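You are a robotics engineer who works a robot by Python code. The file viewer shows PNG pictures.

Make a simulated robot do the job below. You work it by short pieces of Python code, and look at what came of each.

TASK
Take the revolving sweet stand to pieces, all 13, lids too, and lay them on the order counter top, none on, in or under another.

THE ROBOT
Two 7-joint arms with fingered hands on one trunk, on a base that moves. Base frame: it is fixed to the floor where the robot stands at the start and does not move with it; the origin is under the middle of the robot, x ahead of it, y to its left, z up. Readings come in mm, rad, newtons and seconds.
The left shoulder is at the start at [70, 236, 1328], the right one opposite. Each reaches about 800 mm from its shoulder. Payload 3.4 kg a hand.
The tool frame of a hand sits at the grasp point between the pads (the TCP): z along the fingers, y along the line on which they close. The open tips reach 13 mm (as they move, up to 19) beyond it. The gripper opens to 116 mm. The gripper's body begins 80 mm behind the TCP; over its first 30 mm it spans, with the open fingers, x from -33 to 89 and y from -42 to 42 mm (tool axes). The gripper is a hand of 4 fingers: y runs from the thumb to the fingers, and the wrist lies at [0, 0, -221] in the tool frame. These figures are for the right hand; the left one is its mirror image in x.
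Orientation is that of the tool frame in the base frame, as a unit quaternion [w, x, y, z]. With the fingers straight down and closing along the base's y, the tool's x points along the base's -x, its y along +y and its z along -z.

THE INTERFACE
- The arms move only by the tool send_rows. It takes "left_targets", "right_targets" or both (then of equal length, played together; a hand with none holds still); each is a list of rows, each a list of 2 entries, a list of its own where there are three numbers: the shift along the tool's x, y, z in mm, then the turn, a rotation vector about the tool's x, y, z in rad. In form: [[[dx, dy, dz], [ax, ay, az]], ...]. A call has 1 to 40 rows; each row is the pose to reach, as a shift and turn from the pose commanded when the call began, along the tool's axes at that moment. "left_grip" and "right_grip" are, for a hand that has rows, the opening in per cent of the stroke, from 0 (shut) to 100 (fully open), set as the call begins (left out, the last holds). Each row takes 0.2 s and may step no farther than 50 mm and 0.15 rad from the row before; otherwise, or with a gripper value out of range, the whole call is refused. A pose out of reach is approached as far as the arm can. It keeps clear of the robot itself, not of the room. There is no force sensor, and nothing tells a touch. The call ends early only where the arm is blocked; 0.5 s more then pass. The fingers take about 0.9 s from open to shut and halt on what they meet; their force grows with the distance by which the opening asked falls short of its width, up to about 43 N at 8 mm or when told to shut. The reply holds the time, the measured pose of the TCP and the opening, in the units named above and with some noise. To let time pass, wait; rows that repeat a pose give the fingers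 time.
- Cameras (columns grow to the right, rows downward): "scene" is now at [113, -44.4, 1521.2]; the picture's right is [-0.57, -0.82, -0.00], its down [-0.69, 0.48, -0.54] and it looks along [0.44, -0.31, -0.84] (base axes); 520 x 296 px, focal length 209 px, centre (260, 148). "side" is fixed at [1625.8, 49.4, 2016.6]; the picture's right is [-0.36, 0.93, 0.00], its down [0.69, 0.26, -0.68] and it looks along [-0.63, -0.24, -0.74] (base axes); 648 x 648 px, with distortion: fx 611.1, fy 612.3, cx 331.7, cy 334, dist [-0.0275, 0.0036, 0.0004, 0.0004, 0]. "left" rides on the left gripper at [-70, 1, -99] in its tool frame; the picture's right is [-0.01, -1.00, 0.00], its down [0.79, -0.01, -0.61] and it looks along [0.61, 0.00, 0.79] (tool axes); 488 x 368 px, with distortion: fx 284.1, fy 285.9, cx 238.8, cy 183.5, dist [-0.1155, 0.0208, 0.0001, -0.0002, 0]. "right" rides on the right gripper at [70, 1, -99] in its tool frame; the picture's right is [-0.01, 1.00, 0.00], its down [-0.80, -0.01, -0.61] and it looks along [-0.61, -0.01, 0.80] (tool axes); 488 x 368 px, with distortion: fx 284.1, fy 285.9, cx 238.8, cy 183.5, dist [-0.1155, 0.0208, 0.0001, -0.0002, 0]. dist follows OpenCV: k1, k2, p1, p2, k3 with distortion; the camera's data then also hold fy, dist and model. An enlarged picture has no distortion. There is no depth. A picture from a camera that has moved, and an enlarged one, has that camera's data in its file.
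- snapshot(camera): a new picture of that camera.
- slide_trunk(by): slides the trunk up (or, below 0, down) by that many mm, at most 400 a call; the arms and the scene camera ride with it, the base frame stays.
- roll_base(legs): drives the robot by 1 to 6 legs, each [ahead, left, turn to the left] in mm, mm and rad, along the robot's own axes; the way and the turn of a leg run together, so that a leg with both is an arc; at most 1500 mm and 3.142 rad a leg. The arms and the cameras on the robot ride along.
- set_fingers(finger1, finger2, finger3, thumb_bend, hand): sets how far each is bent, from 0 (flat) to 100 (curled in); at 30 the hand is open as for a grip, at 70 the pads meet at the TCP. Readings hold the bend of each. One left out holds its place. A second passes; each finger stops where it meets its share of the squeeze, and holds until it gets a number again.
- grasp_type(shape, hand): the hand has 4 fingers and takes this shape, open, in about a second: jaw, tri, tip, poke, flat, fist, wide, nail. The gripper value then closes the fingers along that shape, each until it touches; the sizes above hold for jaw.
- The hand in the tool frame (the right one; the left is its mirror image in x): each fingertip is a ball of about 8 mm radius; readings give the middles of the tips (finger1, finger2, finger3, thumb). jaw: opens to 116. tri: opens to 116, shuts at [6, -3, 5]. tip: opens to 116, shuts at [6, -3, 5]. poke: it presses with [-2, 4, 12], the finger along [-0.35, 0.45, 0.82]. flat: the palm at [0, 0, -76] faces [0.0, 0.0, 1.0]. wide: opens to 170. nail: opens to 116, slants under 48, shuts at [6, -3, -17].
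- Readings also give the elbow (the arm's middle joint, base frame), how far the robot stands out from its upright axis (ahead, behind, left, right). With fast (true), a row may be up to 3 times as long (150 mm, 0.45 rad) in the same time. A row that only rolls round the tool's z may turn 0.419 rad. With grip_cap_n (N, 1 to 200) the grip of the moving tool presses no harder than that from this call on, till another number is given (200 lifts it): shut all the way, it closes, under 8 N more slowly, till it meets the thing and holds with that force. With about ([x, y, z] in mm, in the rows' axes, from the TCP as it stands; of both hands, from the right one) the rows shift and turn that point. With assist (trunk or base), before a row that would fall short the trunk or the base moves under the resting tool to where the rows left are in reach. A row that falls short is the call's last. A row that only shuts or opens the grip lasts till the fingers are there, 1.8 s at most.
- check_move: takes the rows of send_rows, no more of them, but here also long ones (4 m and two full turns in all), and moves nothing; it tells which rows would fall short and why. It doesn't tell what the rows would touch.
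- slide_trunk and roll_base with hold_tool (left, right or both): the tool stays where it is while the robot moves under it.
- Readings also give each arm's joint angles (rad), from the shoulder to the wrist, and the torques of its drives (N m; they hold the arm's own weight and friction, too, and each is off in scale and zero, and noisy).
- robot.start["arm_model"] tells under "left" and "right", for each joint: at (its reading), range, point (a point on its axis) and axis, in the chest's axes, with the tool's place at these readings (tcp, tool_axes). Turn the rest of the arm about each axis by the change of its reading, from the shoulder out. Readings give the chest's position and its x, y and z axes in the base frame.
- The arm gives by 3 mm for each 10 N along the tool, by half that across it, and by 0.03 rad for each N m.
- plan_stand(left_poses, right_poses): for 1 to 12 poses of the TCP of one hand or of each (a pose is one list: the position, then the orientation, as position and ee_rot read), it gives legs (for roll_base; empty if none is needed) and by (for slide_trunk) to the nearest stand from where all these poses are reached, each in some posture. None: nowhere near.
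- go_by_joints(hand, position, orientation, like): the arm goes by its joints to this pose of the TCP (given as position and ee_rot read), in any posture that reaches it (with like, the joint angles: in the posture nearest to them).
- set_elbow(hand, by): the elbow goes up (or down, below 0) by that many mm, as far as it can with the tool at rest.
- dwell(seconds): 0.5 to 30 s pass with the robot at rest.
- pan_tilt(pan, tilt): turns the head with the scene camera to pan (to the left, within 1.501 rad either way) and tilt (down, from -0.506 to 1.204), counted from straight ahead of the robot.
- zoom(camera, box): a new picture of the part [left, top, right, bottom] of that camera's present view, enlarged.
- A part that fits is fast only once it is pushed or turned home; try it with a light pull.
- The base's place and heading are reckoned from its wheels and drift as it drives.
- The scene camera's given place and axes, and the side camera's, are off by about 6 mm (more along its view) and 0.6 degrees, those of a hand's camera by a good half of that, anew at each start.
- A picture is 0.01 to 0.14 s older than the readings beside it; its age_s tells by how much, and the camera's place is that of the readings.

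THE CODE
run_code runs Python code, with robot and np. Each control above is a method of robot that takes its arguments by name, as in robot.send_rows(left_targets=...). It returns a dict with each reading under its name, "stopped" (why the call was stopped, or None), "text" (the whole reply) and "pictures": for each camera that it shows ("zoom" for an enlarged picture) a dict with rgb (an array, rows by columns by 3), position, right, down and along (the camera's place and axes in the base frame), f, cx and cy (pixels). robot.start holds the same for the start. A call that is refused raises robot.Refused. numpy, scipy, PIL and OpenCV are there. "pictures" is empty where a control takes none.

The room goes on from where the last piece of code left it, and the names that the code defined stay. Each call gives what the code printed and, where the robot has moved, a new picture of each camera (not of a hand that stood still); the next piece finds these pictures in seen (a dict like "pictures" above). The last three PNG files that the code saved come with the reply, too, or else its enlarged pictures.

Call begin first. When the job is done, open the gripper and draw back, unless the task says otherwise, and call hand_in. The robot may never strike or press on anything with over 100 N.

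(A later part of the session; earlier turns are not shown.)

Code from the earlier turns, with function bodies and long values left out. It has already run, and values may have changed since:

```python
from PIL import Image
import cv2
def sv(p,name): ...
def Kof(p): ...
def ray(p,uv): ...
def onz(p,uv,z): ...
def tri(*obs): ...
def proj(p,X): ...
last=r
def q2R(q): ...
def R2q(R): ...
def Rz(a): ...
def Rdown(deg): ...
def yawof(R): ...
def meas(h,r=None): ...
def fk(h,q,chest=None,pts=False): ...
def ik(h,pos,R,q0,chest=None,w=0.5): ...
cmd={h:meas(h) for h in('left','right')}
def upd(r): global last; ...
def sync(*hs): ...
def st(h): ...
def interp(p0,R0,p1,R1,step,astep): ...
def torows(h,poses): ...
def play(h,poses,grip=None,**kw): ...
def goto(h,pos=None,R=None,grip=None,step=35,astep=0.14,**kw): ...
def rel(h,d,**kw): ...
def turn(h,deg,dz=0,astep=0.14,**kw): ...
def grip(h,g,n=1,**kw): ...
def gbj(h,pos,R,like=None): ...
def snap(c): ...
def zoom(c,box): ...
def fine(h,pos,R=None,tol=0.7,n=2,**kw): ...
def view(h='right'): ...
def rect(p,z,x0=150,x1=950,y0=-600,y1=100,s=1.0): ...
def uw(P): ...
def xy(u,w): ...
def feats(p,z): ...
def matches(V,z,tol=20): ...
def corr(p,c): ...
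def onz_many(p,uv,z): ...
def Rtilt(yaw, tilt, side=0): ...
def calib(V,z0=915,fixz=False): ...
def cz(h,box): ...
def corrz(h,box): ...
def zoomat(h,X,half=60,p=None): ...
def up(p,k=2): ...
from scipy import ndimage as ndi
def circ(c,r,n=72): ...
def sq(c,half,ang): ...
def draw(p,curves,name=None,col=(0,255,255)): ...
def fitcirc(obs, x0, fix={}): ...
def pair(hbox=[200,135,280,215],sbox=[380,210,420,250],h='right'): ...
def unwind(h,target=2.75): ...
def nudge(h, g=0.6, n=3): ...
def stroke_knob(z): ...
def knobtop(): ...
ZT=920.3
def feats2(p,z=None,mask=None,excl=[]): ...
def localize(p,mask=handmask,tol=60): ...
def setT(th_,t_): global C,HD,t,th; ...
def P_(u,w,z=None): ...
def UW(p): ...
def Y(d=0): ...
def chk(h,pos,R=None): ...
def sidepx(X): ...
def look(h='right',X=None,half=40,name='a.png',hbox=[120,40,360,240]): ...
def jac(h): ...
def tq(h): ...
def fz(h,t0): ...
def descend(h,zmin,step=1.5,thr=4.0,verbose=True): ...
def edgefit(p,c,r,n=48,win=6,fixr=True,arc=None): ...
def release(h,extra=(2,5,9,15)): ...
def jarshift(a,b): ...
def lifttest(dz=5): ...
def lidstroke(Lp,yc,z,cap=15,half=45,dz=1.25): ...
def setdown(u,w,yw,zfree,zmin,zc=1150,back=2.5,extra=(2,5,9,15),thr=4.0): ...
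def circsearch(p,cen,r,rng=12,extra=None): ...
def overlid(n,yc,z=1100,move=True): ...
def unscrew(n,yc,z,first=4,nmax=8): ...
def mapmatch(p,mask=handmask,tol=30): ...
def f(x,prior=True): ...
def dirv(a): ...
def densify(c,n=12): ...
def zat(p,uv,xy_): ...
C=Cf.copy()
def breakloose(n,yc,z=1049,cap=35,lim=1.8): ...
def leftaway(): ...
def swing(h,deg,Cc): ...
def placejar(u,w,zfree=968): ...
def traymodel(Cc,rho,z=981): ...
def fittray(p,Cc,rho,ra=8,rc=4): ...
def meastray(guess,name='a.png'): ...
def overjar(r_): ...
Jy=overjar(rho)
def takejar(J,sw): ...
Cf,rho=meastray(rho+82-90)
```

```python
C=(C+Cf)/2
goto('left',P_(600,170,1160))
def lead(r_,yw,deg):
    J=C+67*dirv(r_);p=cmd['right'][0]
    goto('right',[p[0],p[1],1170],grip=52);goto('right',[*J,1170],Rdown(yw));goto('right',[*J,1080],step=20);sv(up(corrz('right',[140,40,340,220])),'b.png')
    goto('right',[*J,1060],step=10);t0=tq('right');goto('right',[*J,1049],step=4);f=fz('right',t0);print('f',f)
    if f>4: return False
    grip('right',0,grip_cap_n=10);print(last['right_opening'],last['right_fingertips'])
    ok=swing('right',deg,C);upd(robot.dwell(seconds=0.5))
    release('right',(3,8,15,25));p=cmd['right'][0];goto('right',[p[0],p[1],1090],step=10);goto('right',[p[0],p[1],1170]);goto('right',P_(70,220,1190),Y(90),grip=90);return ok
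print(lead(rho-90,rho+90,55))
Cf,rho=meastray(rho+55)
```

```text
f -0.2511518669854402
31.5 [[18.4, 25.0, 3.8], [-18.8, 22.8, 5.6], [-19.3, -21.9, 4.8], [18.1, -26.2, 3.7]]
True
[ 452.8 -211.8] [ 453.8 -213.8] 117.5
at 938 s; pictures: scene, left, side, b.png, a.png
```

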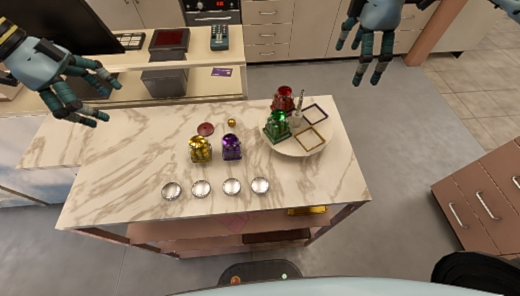

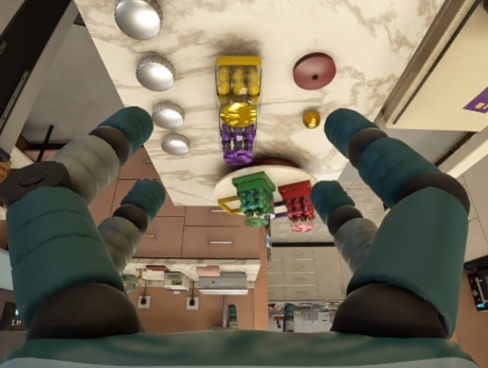

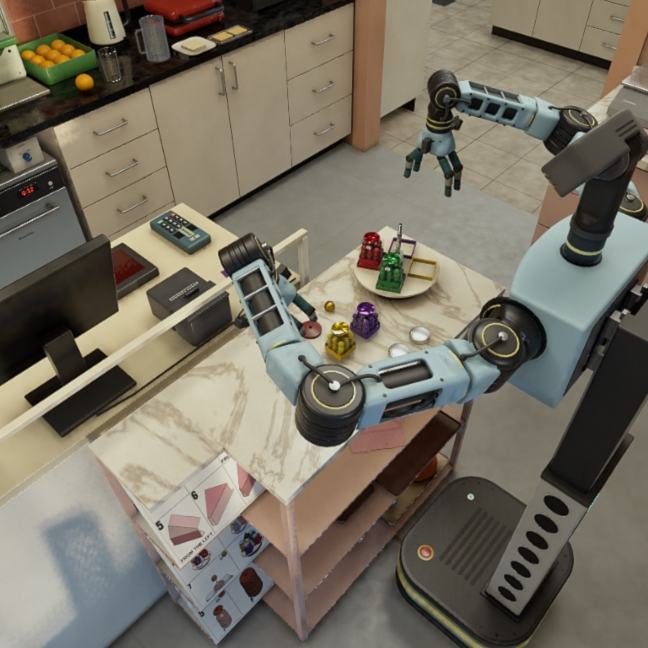

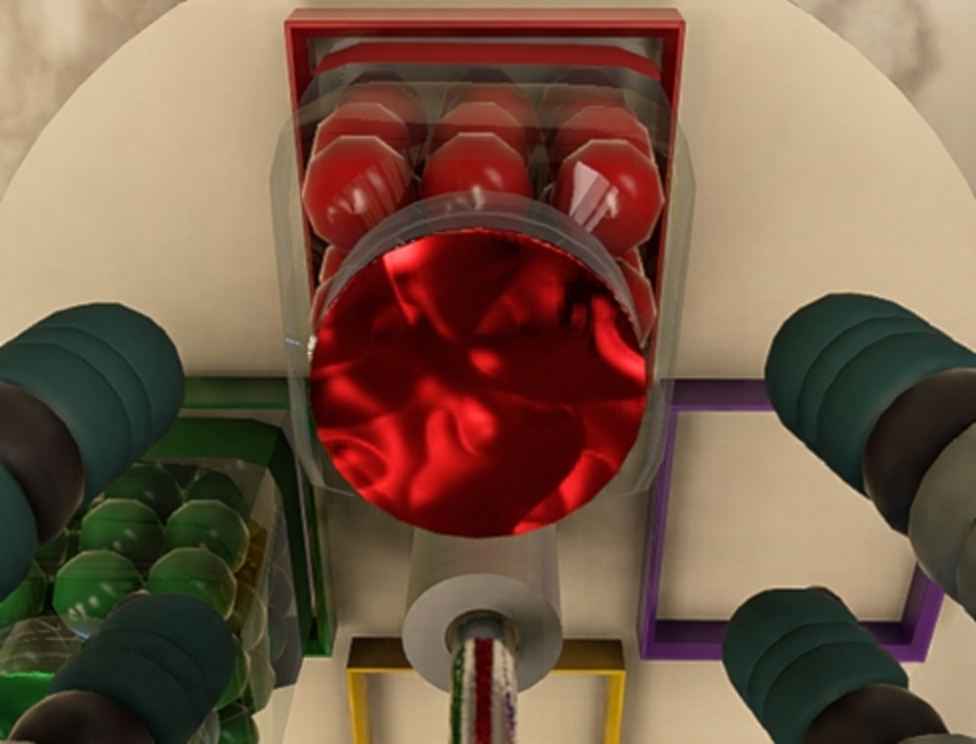

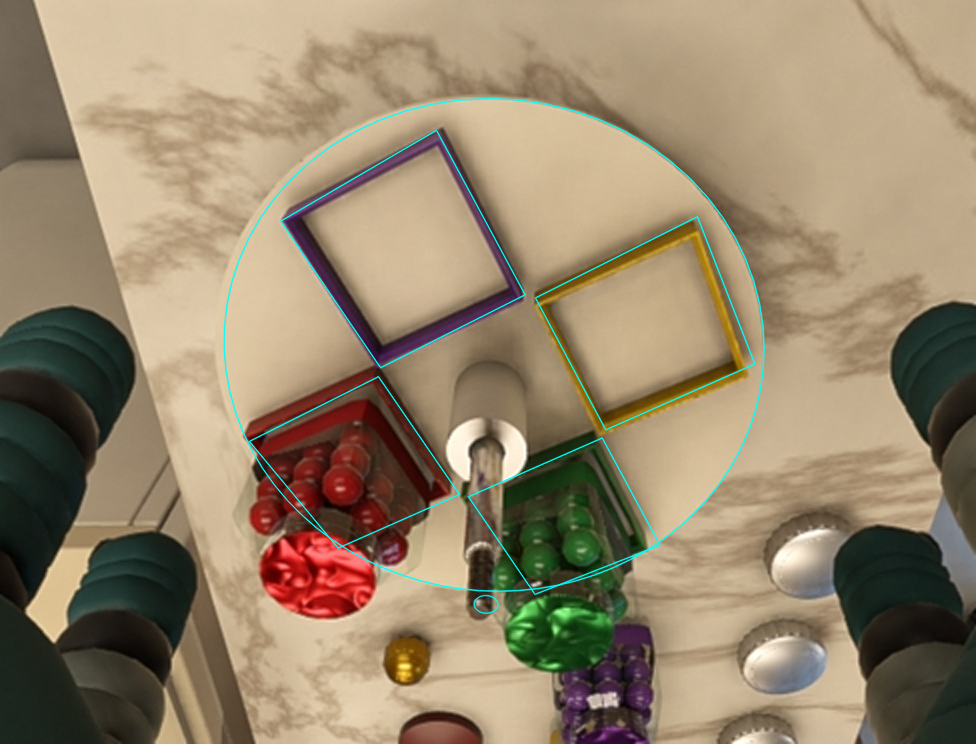

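```python
rho=HD+116;goto('right',P_(20,200,1190))
Jy=overjar(rho)
Image.open('b.png').save('c.png')
if takejar(Jy,0): print(placejar(545,170))
goto('right',P_(70,220,1190));Cf,rho=meastray(rho-90)
```

```text
left t 945.9 pos [ 521.3 -209.8 1059.6] yaw 6.0 z-axis [-0.422 -0.044 -0.906] open 80.7 q [ 1.71   0.276 -1.806  1.604 -1.536  0.939  1.789] stopped None
f 0.5211341990235411
50.5 [[-19.9, 31.4, 5.5], [18.7, 32.0, 5.5], [19.3, -33.2, 3.8], [-17.8, -34.2, 4.4]]
left t 950.9 pos [ 520.5 -208.3 1007.5] yaw 6.1 z-axis [-0.422 -0.042 -0.906] open 50.5 q [ 1.621  0.253 -1.869  1.574 -1.627  0.853  1.808] stopped None
lift f -1.8709018249823437
contact True 953.0 [ 826.4 -289.8  956. ] [545.463 171.817]
True
[ 452.8 -211.8] [ 453.8 -213.8] 25.5
at 974 s; pictures: scene, left, side, b.png, c.png, a.png
```

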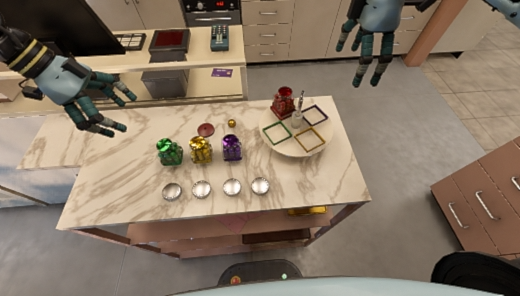

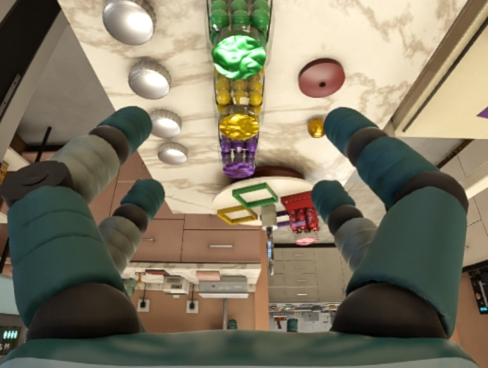

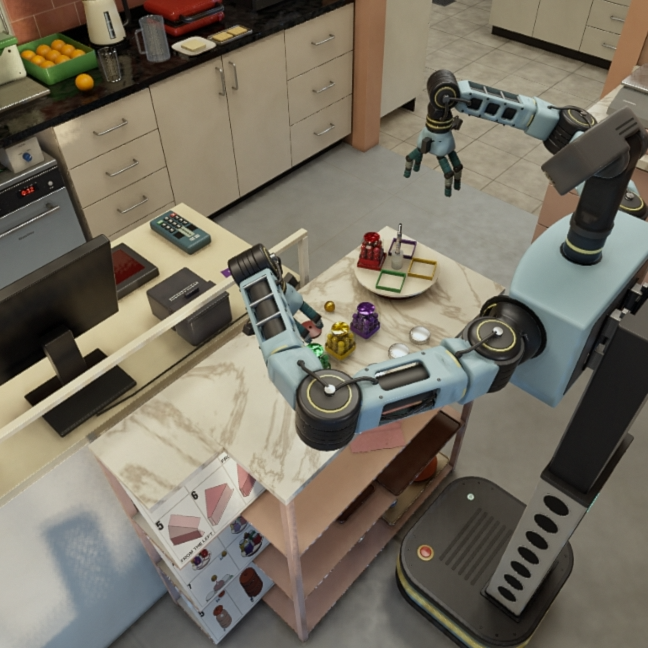

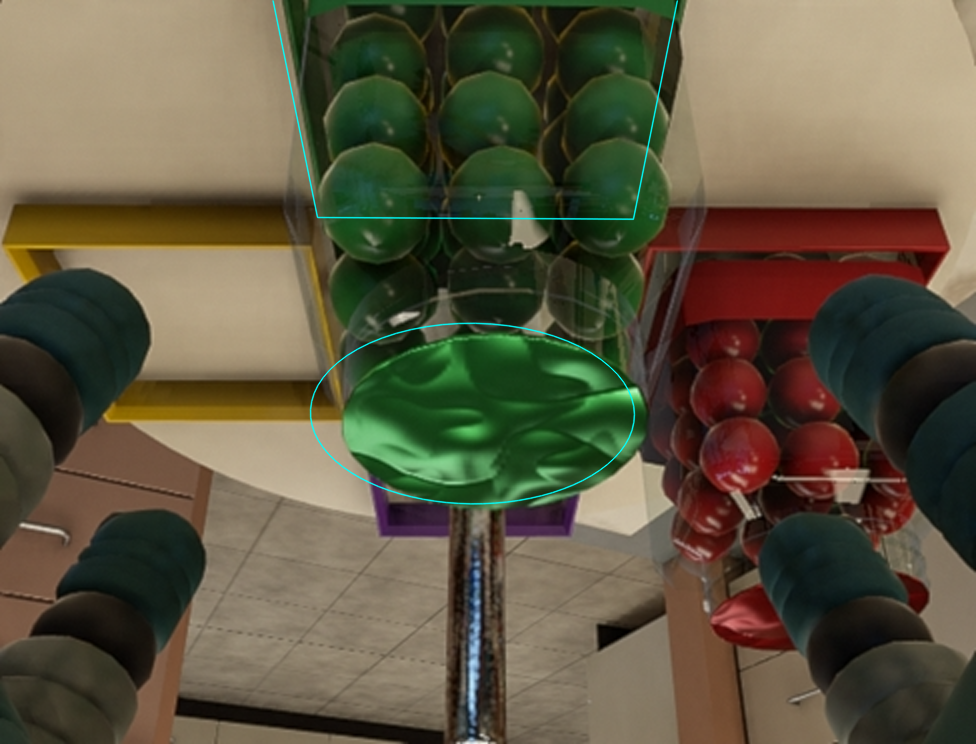

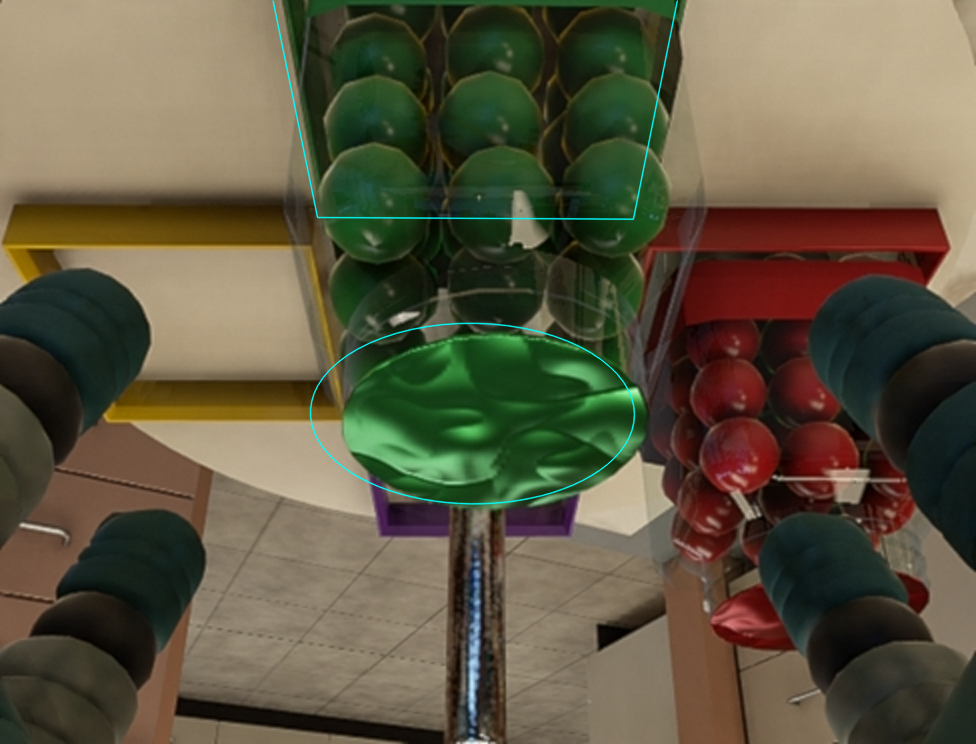

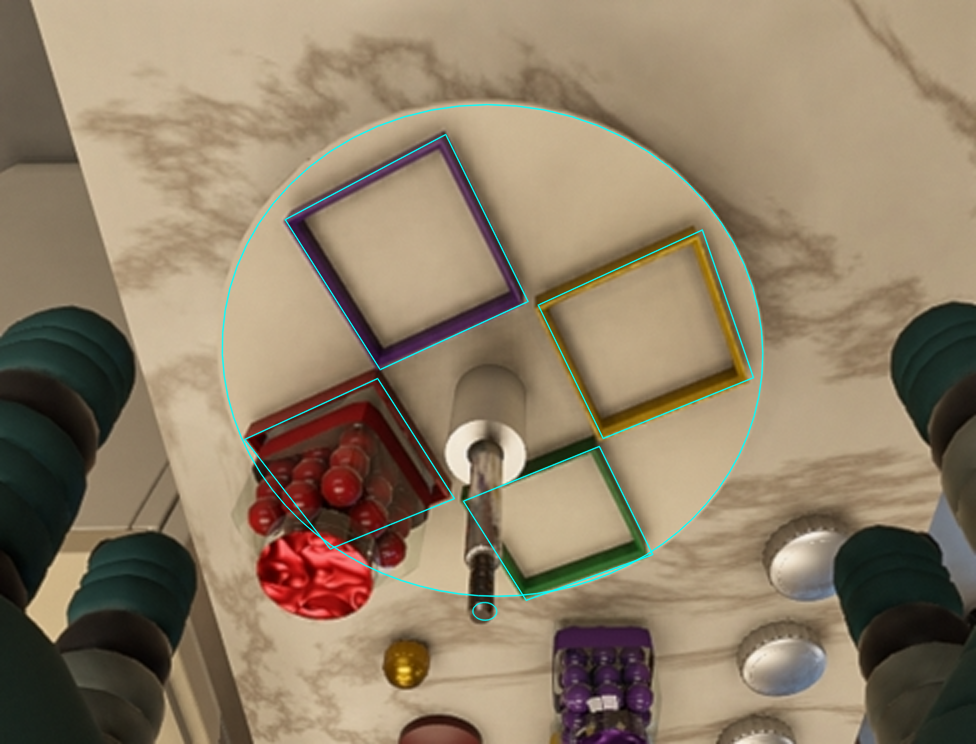

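```python
goto('left',P_(640,170,1160))
print(lead(rho,rho,90))
Cf,rho=meastray(rho+90)
goto('right',P_(20,200,1190))
Jy=overjar(rho)
```

```text
f 0.10903895618659228
24.1 [[18.1, 21.8, 4.1], [-19.2, 28.0, 6.0], [-19.0, -27.5, 4.2], [18.7, -18.5, 5.6]]
True
[ 451.8 -213.8] [ 453.8 -213.8] 117.5
left t 1009.6 pos [ 521.3 -206.6 1060.4] yaw 7.3 z-axis [-0.423 -0.056 -0.905] open 83.0 q [ 1.611  0.288 -1.71   1.621 -1.66   1.016  1.841] stopped None
at 1010 s; pictures: scene, right, left, side, a.png, b.png
```

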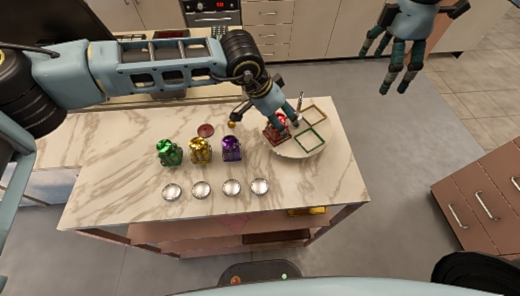

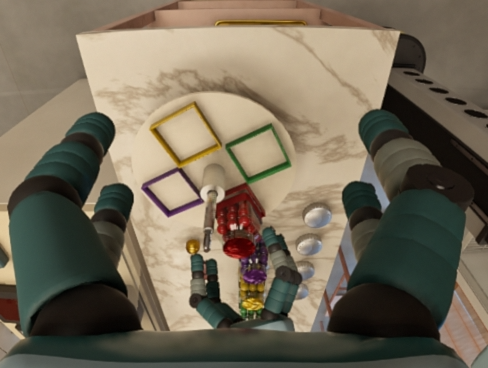

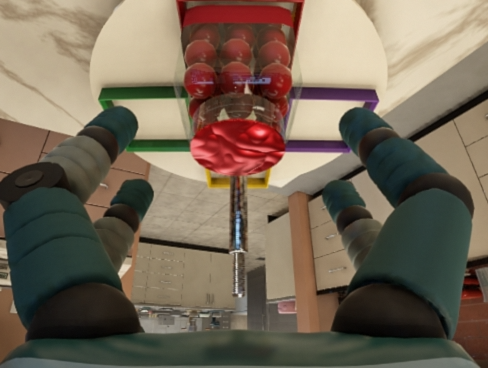

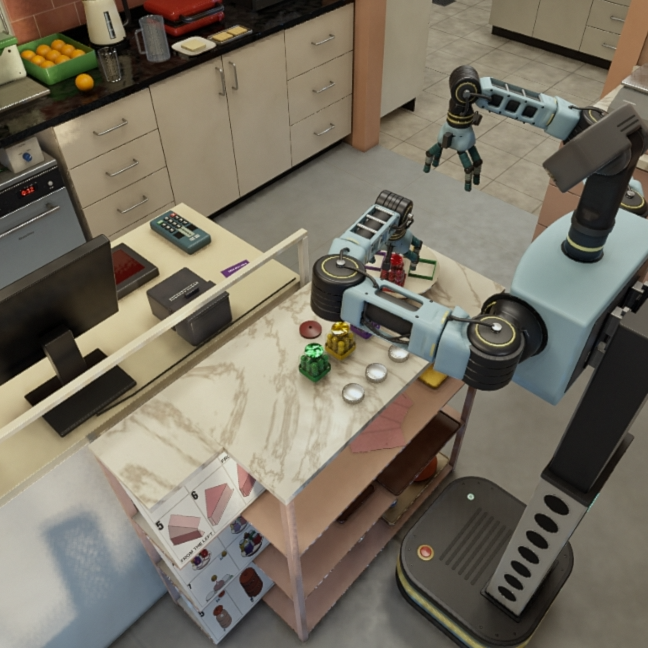

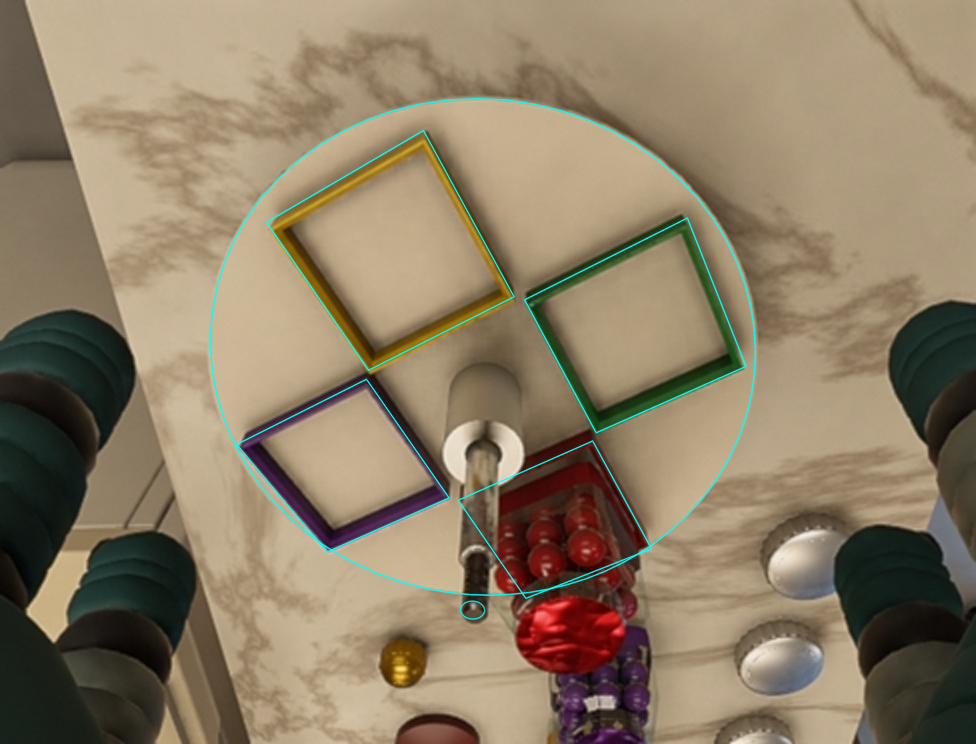

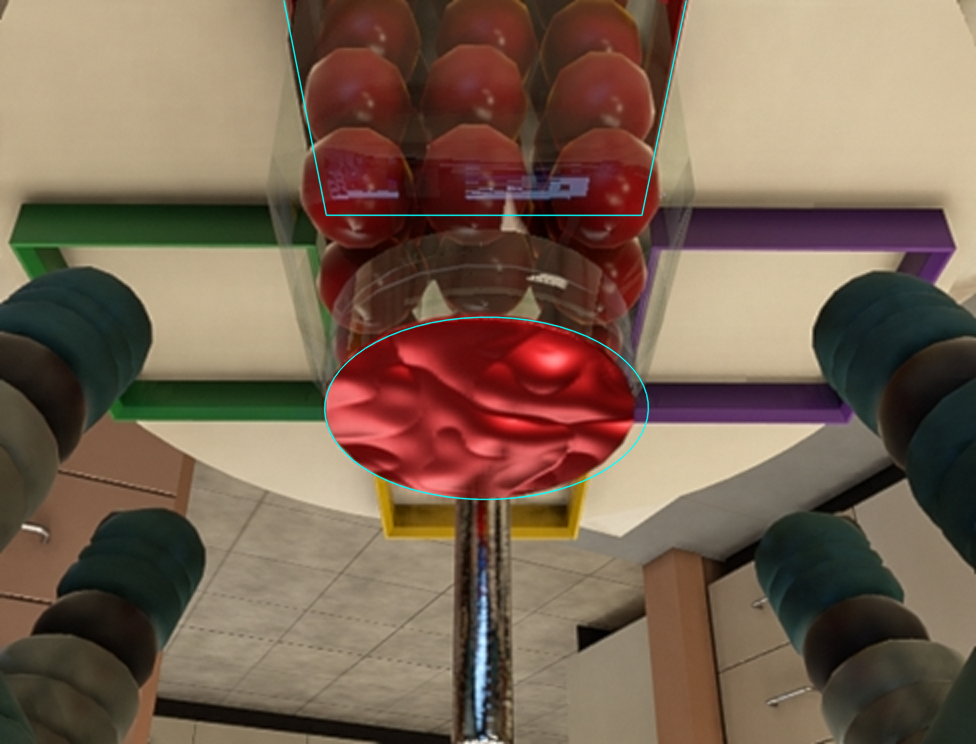

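```python
Jy=Jy+3*dirv(rho)
if takejar(Jy,0): print(placejar(545,290))
goto('left',P_(680,170,1170),Y(90))
goto('right',P_(70,220,1190));Cf,rho=meastray(rho)
```

```text
f 0.013848356774847895
49.5 [[-19.0, 35.0, 4.9], [18.8, 33.8, 4.8], [18.8, -31.8, 3.8], [-18.7, -31.5, 3.6]]
left t 1015.0 pos [ 522.8 -206.5 1007.3] yaw 7.4 z-axis [-0.421 -0.055 -0.905] open 49.5 q [ 1.567  0.271 -1.815  1.597 -1.712  0.901  1.859] stopped None
lift f -4.6896884716637555
off by [ 3.191 -3.497 -1.9  ] 0.004100444401239151
off by [-1.409 -1.397  3.9  ] 0.0049176371163581955
contact True 954.5 [ 784.1 -402.   958.4] [543.971 291.697]
True
[ 452.8 -213.8] [ 453.8 -213.8] 119.0
at 1039 s; pictures: scene, right, left, side, a.png
```

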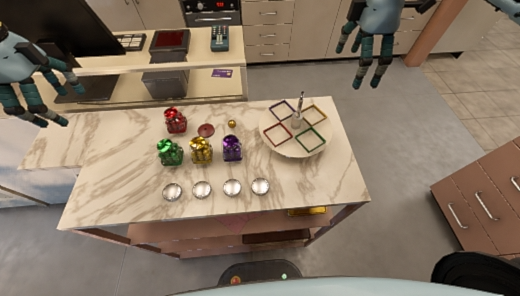

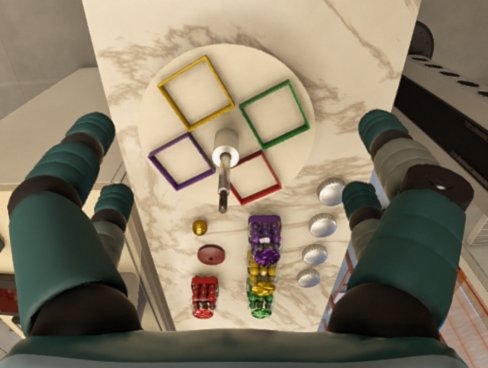

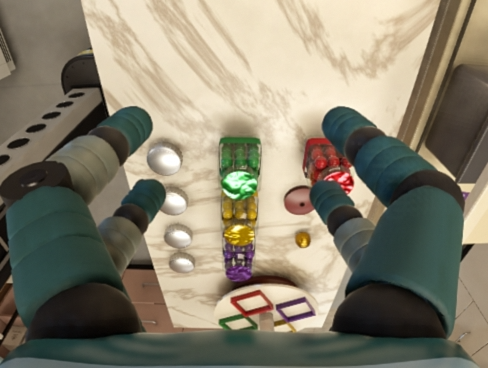

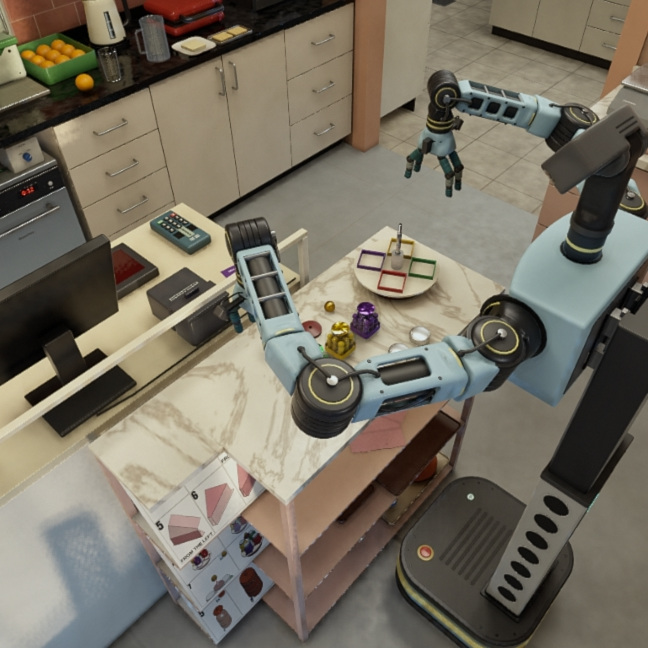

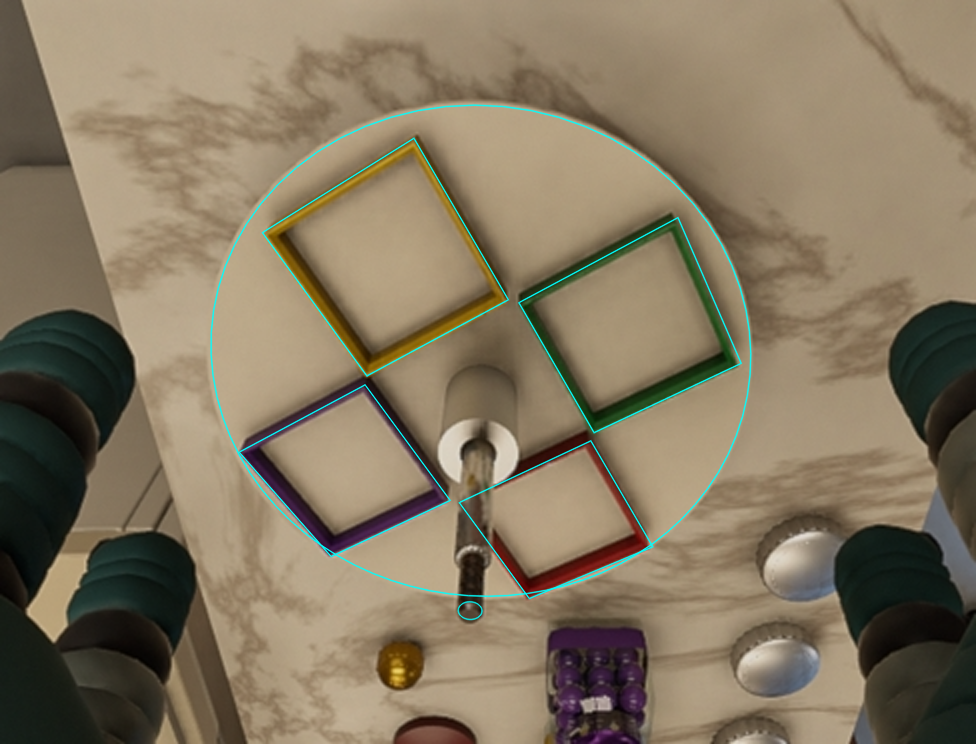

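```python
C=np.array([452.8,-213.8])
goto('right',P_(-90,140,1150),Rtilt(HD+75,-35),grip=100);st('right')
goto('right',P_(-90,140,935),step=25);st('right')
p=zoomat('right',[*C,985],75);p=up(p);draw(p,[circ([*C,970],111),circ([*C,1103],3.5),circ([*C,ZT],85)],'b.png');sv(p,'a.png');pside=p
```

```text
right t 1041.5 pos [ 241.6  -40.  1151.4] yaw -35.1 z-axis [ 0.47  -0.329 -0.819] open 116.0 q [ 1.52   1.613 -1.403  1.658 -0.979  1.489  0.326] stopped None
right t 1044.7 pos [239.7 -43.4 935.8] yaw -35.1 z-axis [ 0.47  -0.329 -0.819] open 116.0 q [ 1.133  1.44  -1.642  1.463 -0.86   0.995 -0.084] stopped None
at 1045 s; pictures: scene, right, side, b.png, a.png
```

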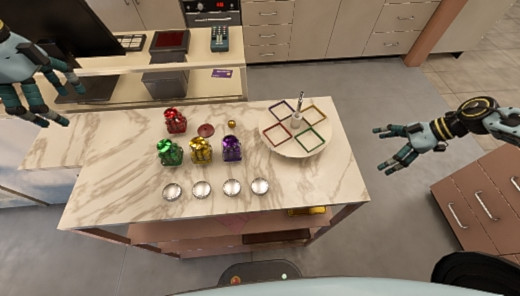

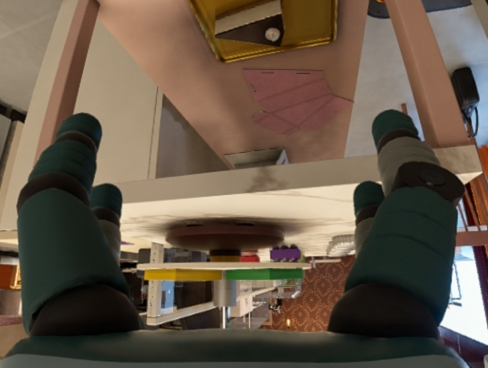

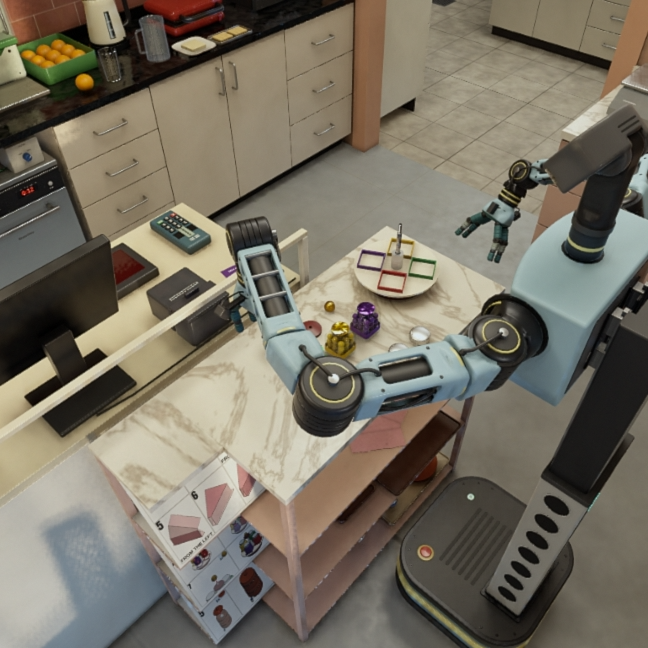

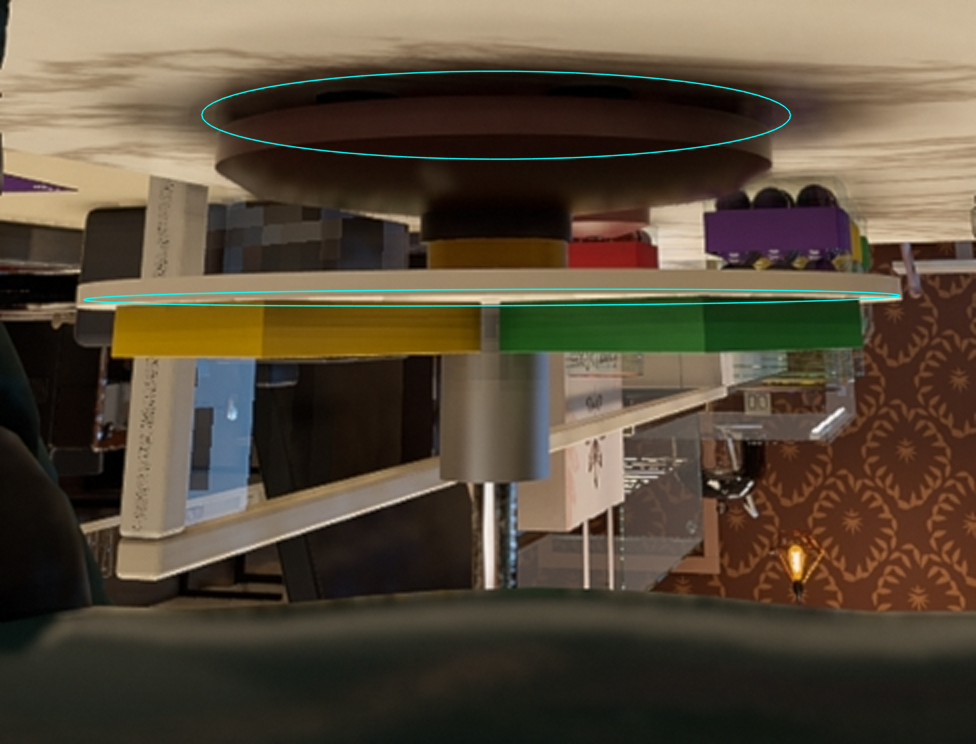

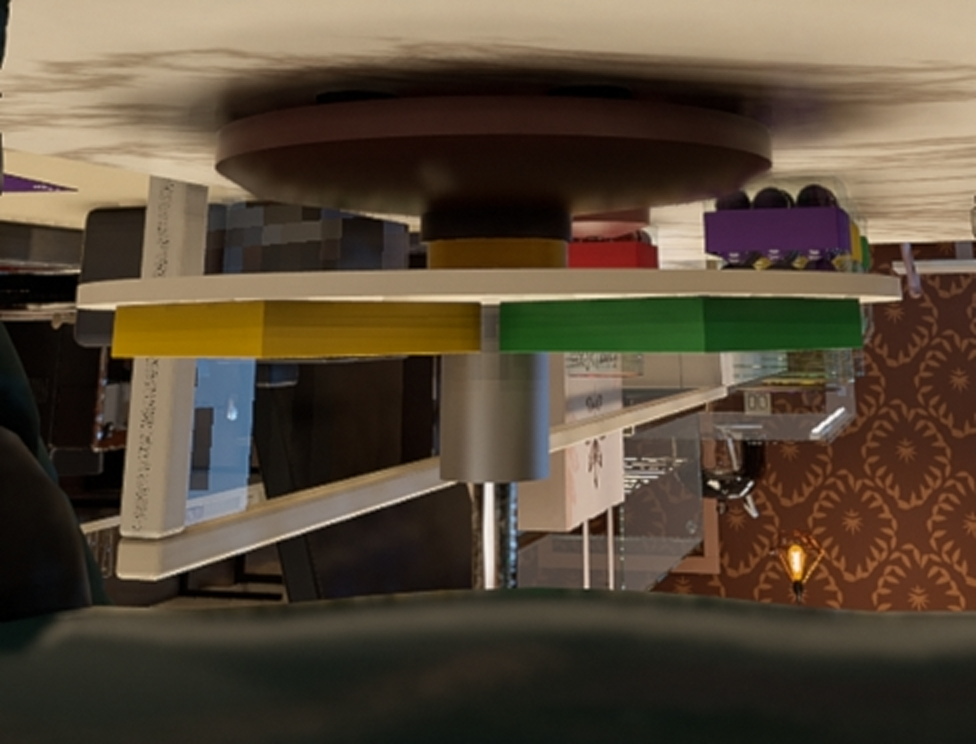

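```python
o=np.array(pside['position']);fw=(C-o[:2]);dist=np.linalg.norm(fw);fw/=dist;print(o,dist)
def lat(uv):
    _,v=ray(pside,uv);s=dist/(v[:2]@fw);X=o+s*v;return np.cross(fw,X[:2]-C) if False else fw[0]*(X[1]-C[1])-fw[1]*(X[0]-C[0]),X[2]
for n,uv in [('hubL',(441,478)),('hubR',(549,478)),('ringL',(427,255)),('ringR',(567,255)),('bossL',(421,225)),('bossR',(571,225)),('footL',(216,165)),('footR',(773,165)),('postL',(473,540)),('postR',(517,540))]: print(n,np.round(lat(uv),1))
for n,uv,r_ in [('hub top',(495,482),15),('ring bottom',(497,238),20),('ring/tray',(497,268),20),('tray bot',(495,268),112),('tray top',(495,293),112),('foot top edge',(495,135),80),('foot bottom edge',(495,96),80),('boss bottom',(497,209),21),('socket rim',(704,351),104)]:
    print(n,zat(pside,uv,C-fw*r_)[0])
```

```text
[144.983  25.657 977.161] 389.98846522256014
hubL [ -14.9 1016.6]
hubR [  14.6 1016.9]
ringL [-20.2 957.8]
ringR [ 19.9 957.9]
bossL [-22.1 949.4]
bossR [ 21.2 949.5]
footL [-81.8 932.3]
footR [ 81.1 932.4]
postL [  -6.  1032.1]
postR [   5.9 1032.2]
hub top 1016.188605659584
ring bottom 954.3191321207347
ring/tray 962.224459177825
tray bot 965.9369211647831
tray top 970.8256046422958
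foot top edge 934.5851799904392
foot bottom edge 925.4174188530851
boss bottom 946.6576039606163
socket rim 982.2673053260012
at 1045 s; pictures: none, as the robot has not moved
```

```python
psi=HD+110;Rg=Rtilt(psi,26);off=Rg@np.array([19,0,4.5])
Pg=np.r_[C,1010]
goto('left',P_(450,170,1150),Rg,grip=50);goto('left',Pg-off+[*(70*dirv(psi)),60]);nudge('left');goto('left',Pg-off+[*(25*dirv(psi)),20],step=12);st('left')
def look2(name='a.png',X=None):
    X=np.r_[C,1040] if X is None else X
    a=zoom('left',[110,60,370,320])['rgb'];a=cv2.resize(a,(int(a.shape[1]*560/a.shape[0]),560),interpolation=cv2.INTER_CUBIC)
    p=snap('scene');u,v=proj(p,X)[0];c=zoom('scene',[u-35,v-35,u+35,v+35])['rgb'];n=c.shape[0];m=c.shape[1]//2;c=cv2.resize(c[:,m-n//2:m+n//2],(560,560),interpolation=cv2.INTER_CUBIC)
    b=zoom('right',[140,205,330,350])['rgb'][::-1,::-1];b=cv2.resize(b,(int(b.shape[1]*480/b.shape[0]),480),interpolation=cv2.INTER_CUBIC);b=np.pad(b,((40,40),(0,0),(0,0)))
    Image.fromarray(np.hstack([a,c,b])).save(name)
look2()
p=up(corrz('left',[110,60,370,320]));draw(p,[circ([*C,1016.5],14.8),circ([*C,1103],3.5),circ([*C,971],14.8)],'b.png')
```

```text
left t 1053.7 pos [ 497.3 -216.  1024.3] yaw 0.2 z-axis [-0.435 -0.001 -0.901] open 56.9 q [ 1.484  0.209 -1.688  1.438 -1.649  0.974  1.592] stopped None
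at 1054 s; pictures: scene, left, side, a.png, b.png
```

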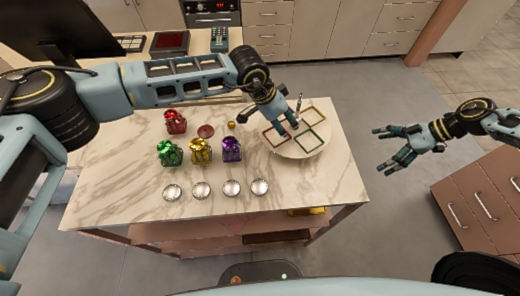

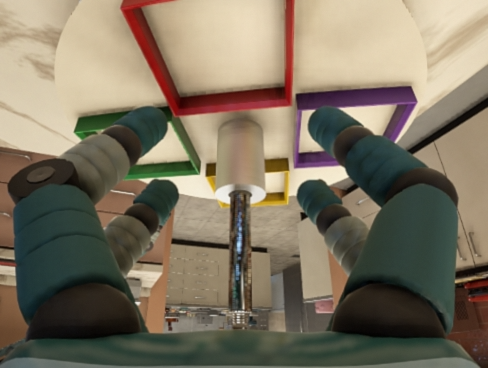

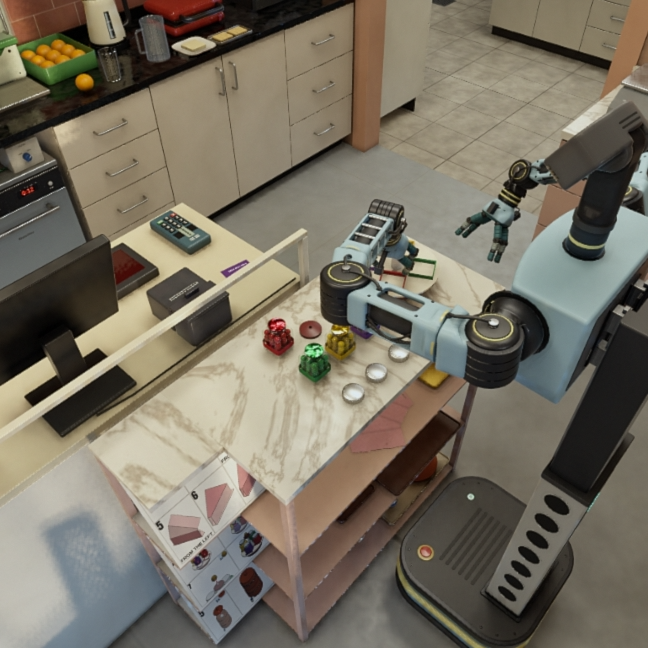

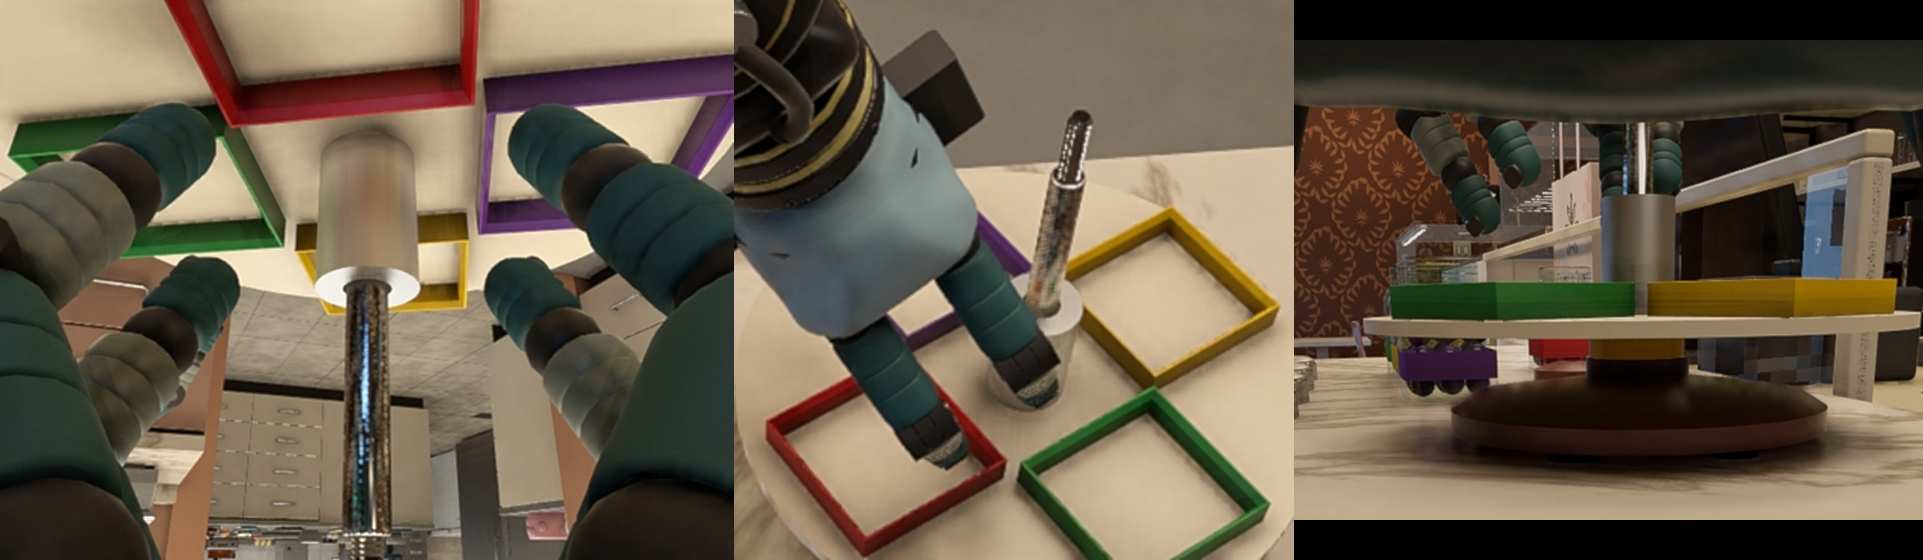

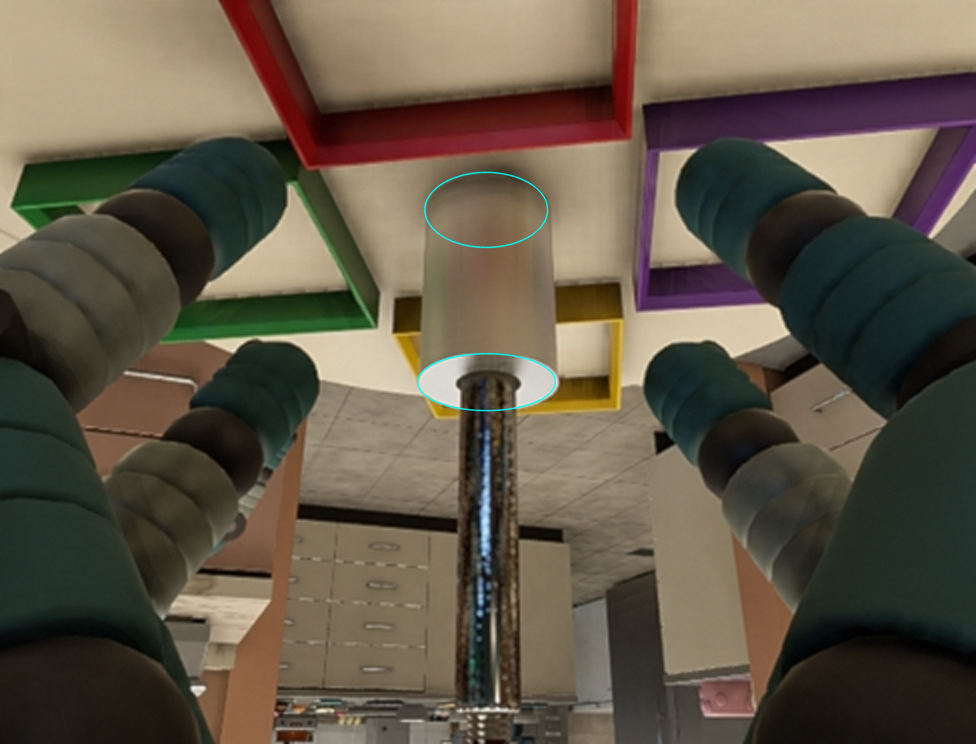

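```python
print(cmd['left'][0],meas('left')[0])
adj=-1.0*Rg[:,1]
goto('left',Pg-off+adj+[*(8*dirv(psi)),5],step=6);t0=tq('left');goto('left',Pg-off+adj,step=4);print(fz('left',t0));st('left')
pm,Rm=meas('left');print('pinch point',pm+Rm@[19,0,4.5],Pg)
look2()
```

```text
[ 496.85  -213.757 1025.716] [ 497.3 -216.  1024.3]
1.3864987422935338
left t 1056.6 pos [ 472.9 -214.6 1005.5] yaw 0.2 z-axis [-0.435 -0.003 -0.901] open 56.9 q [ 1.442  0.105 -1.695  1.295 -1.651  0.953  1.552] stopped None
pinch point [ 453.833 -214.678 1009.707] [ 452.8 -213.8 1010. ]
at 1057 s; pictures: scene, left, side, a.png
```

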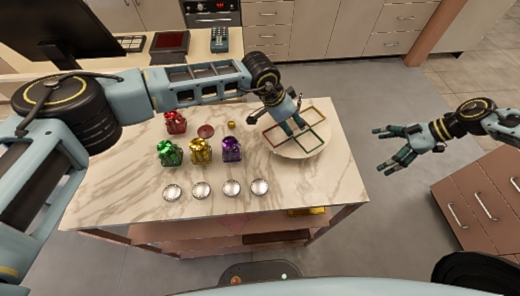

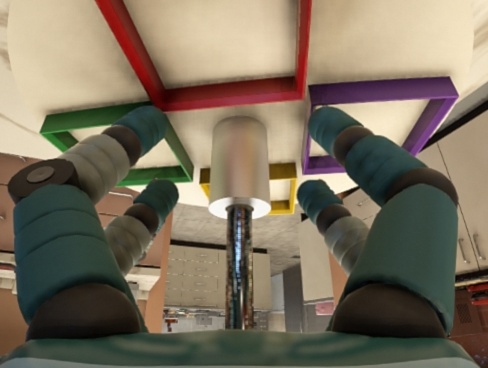

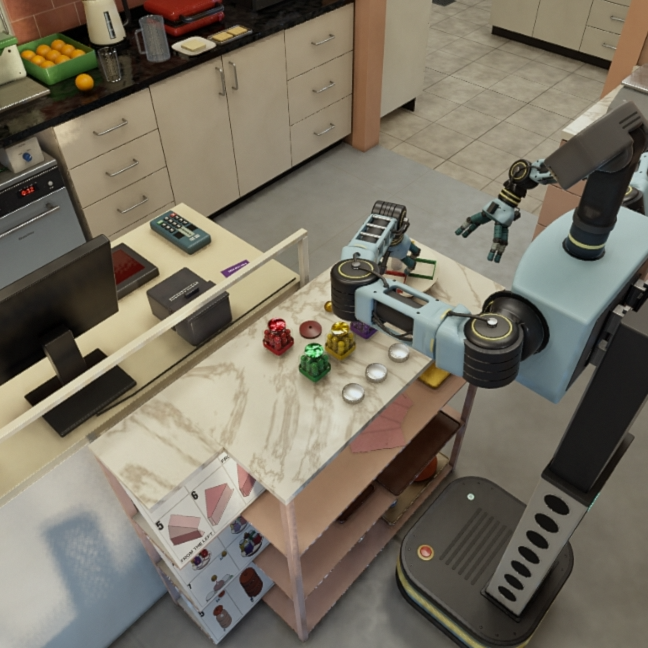

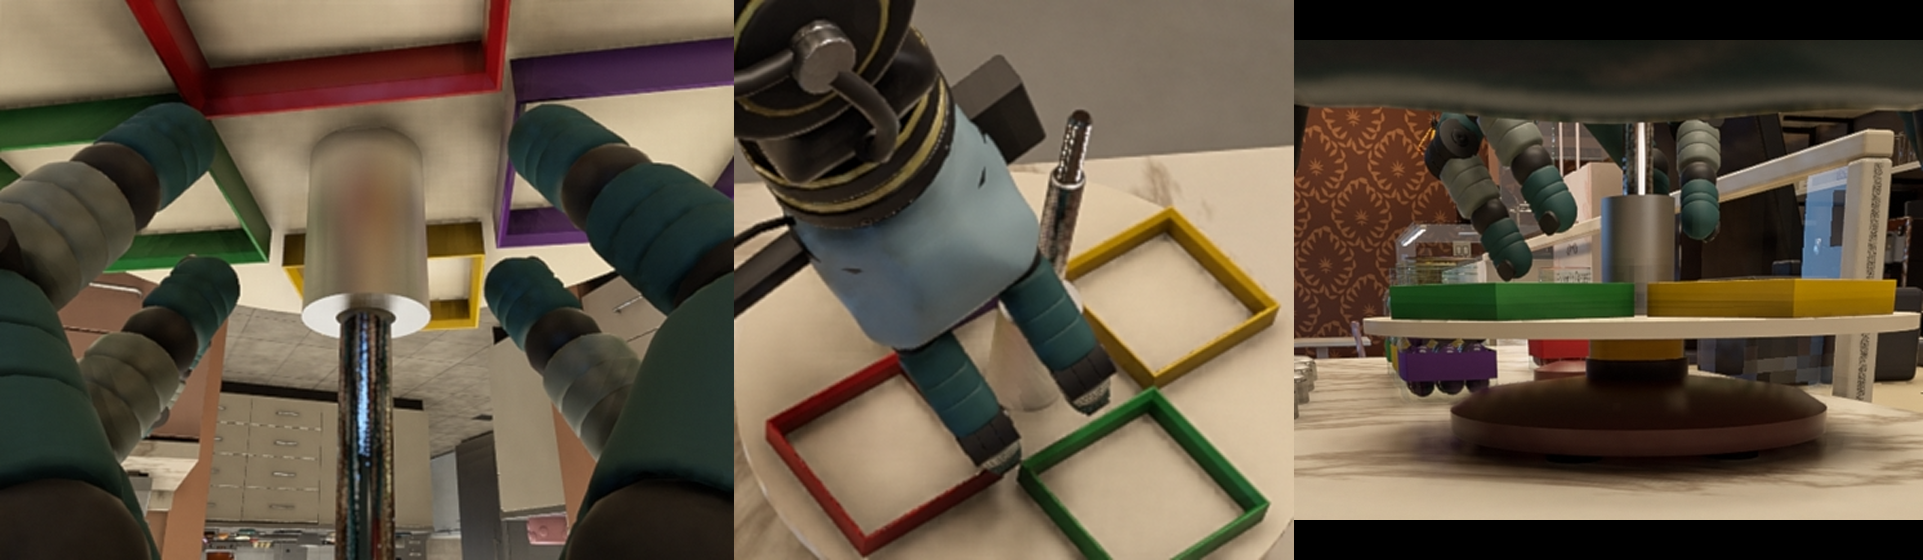

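```python
upd(robot.dwell(seconds=0.5));pm,Rm=meas('left');tips=[pm+Rm@np.array(x) for x in last['left_fingertips']]
def ball(p,c,r=8):
    a=np.linspace(0,2*np.pi,24,endpoint=False);return c+r*(np.outer(np.cos(a),p['right'])+np.outer(np.sin(a),p['down']))
p=up(corrz('right',[185,255,285,335]));draw(p,[ball(p,x) for x in tips]+[circ([*C,1016.5],14.8)],'a.png')
p=up(corrz('left',[120,90,360,250]));draw(p,[ball(p,x) for x in tips]+[circ([*C,1016.5],14.8),circ([*C,971],14.8)],'b.png')
print((tips[1]+tips[2])/2)
```

```text
[ 453.2   -214.669 1008.776]
at 1057 s; pictures: scene, side, a.png, b.png
```

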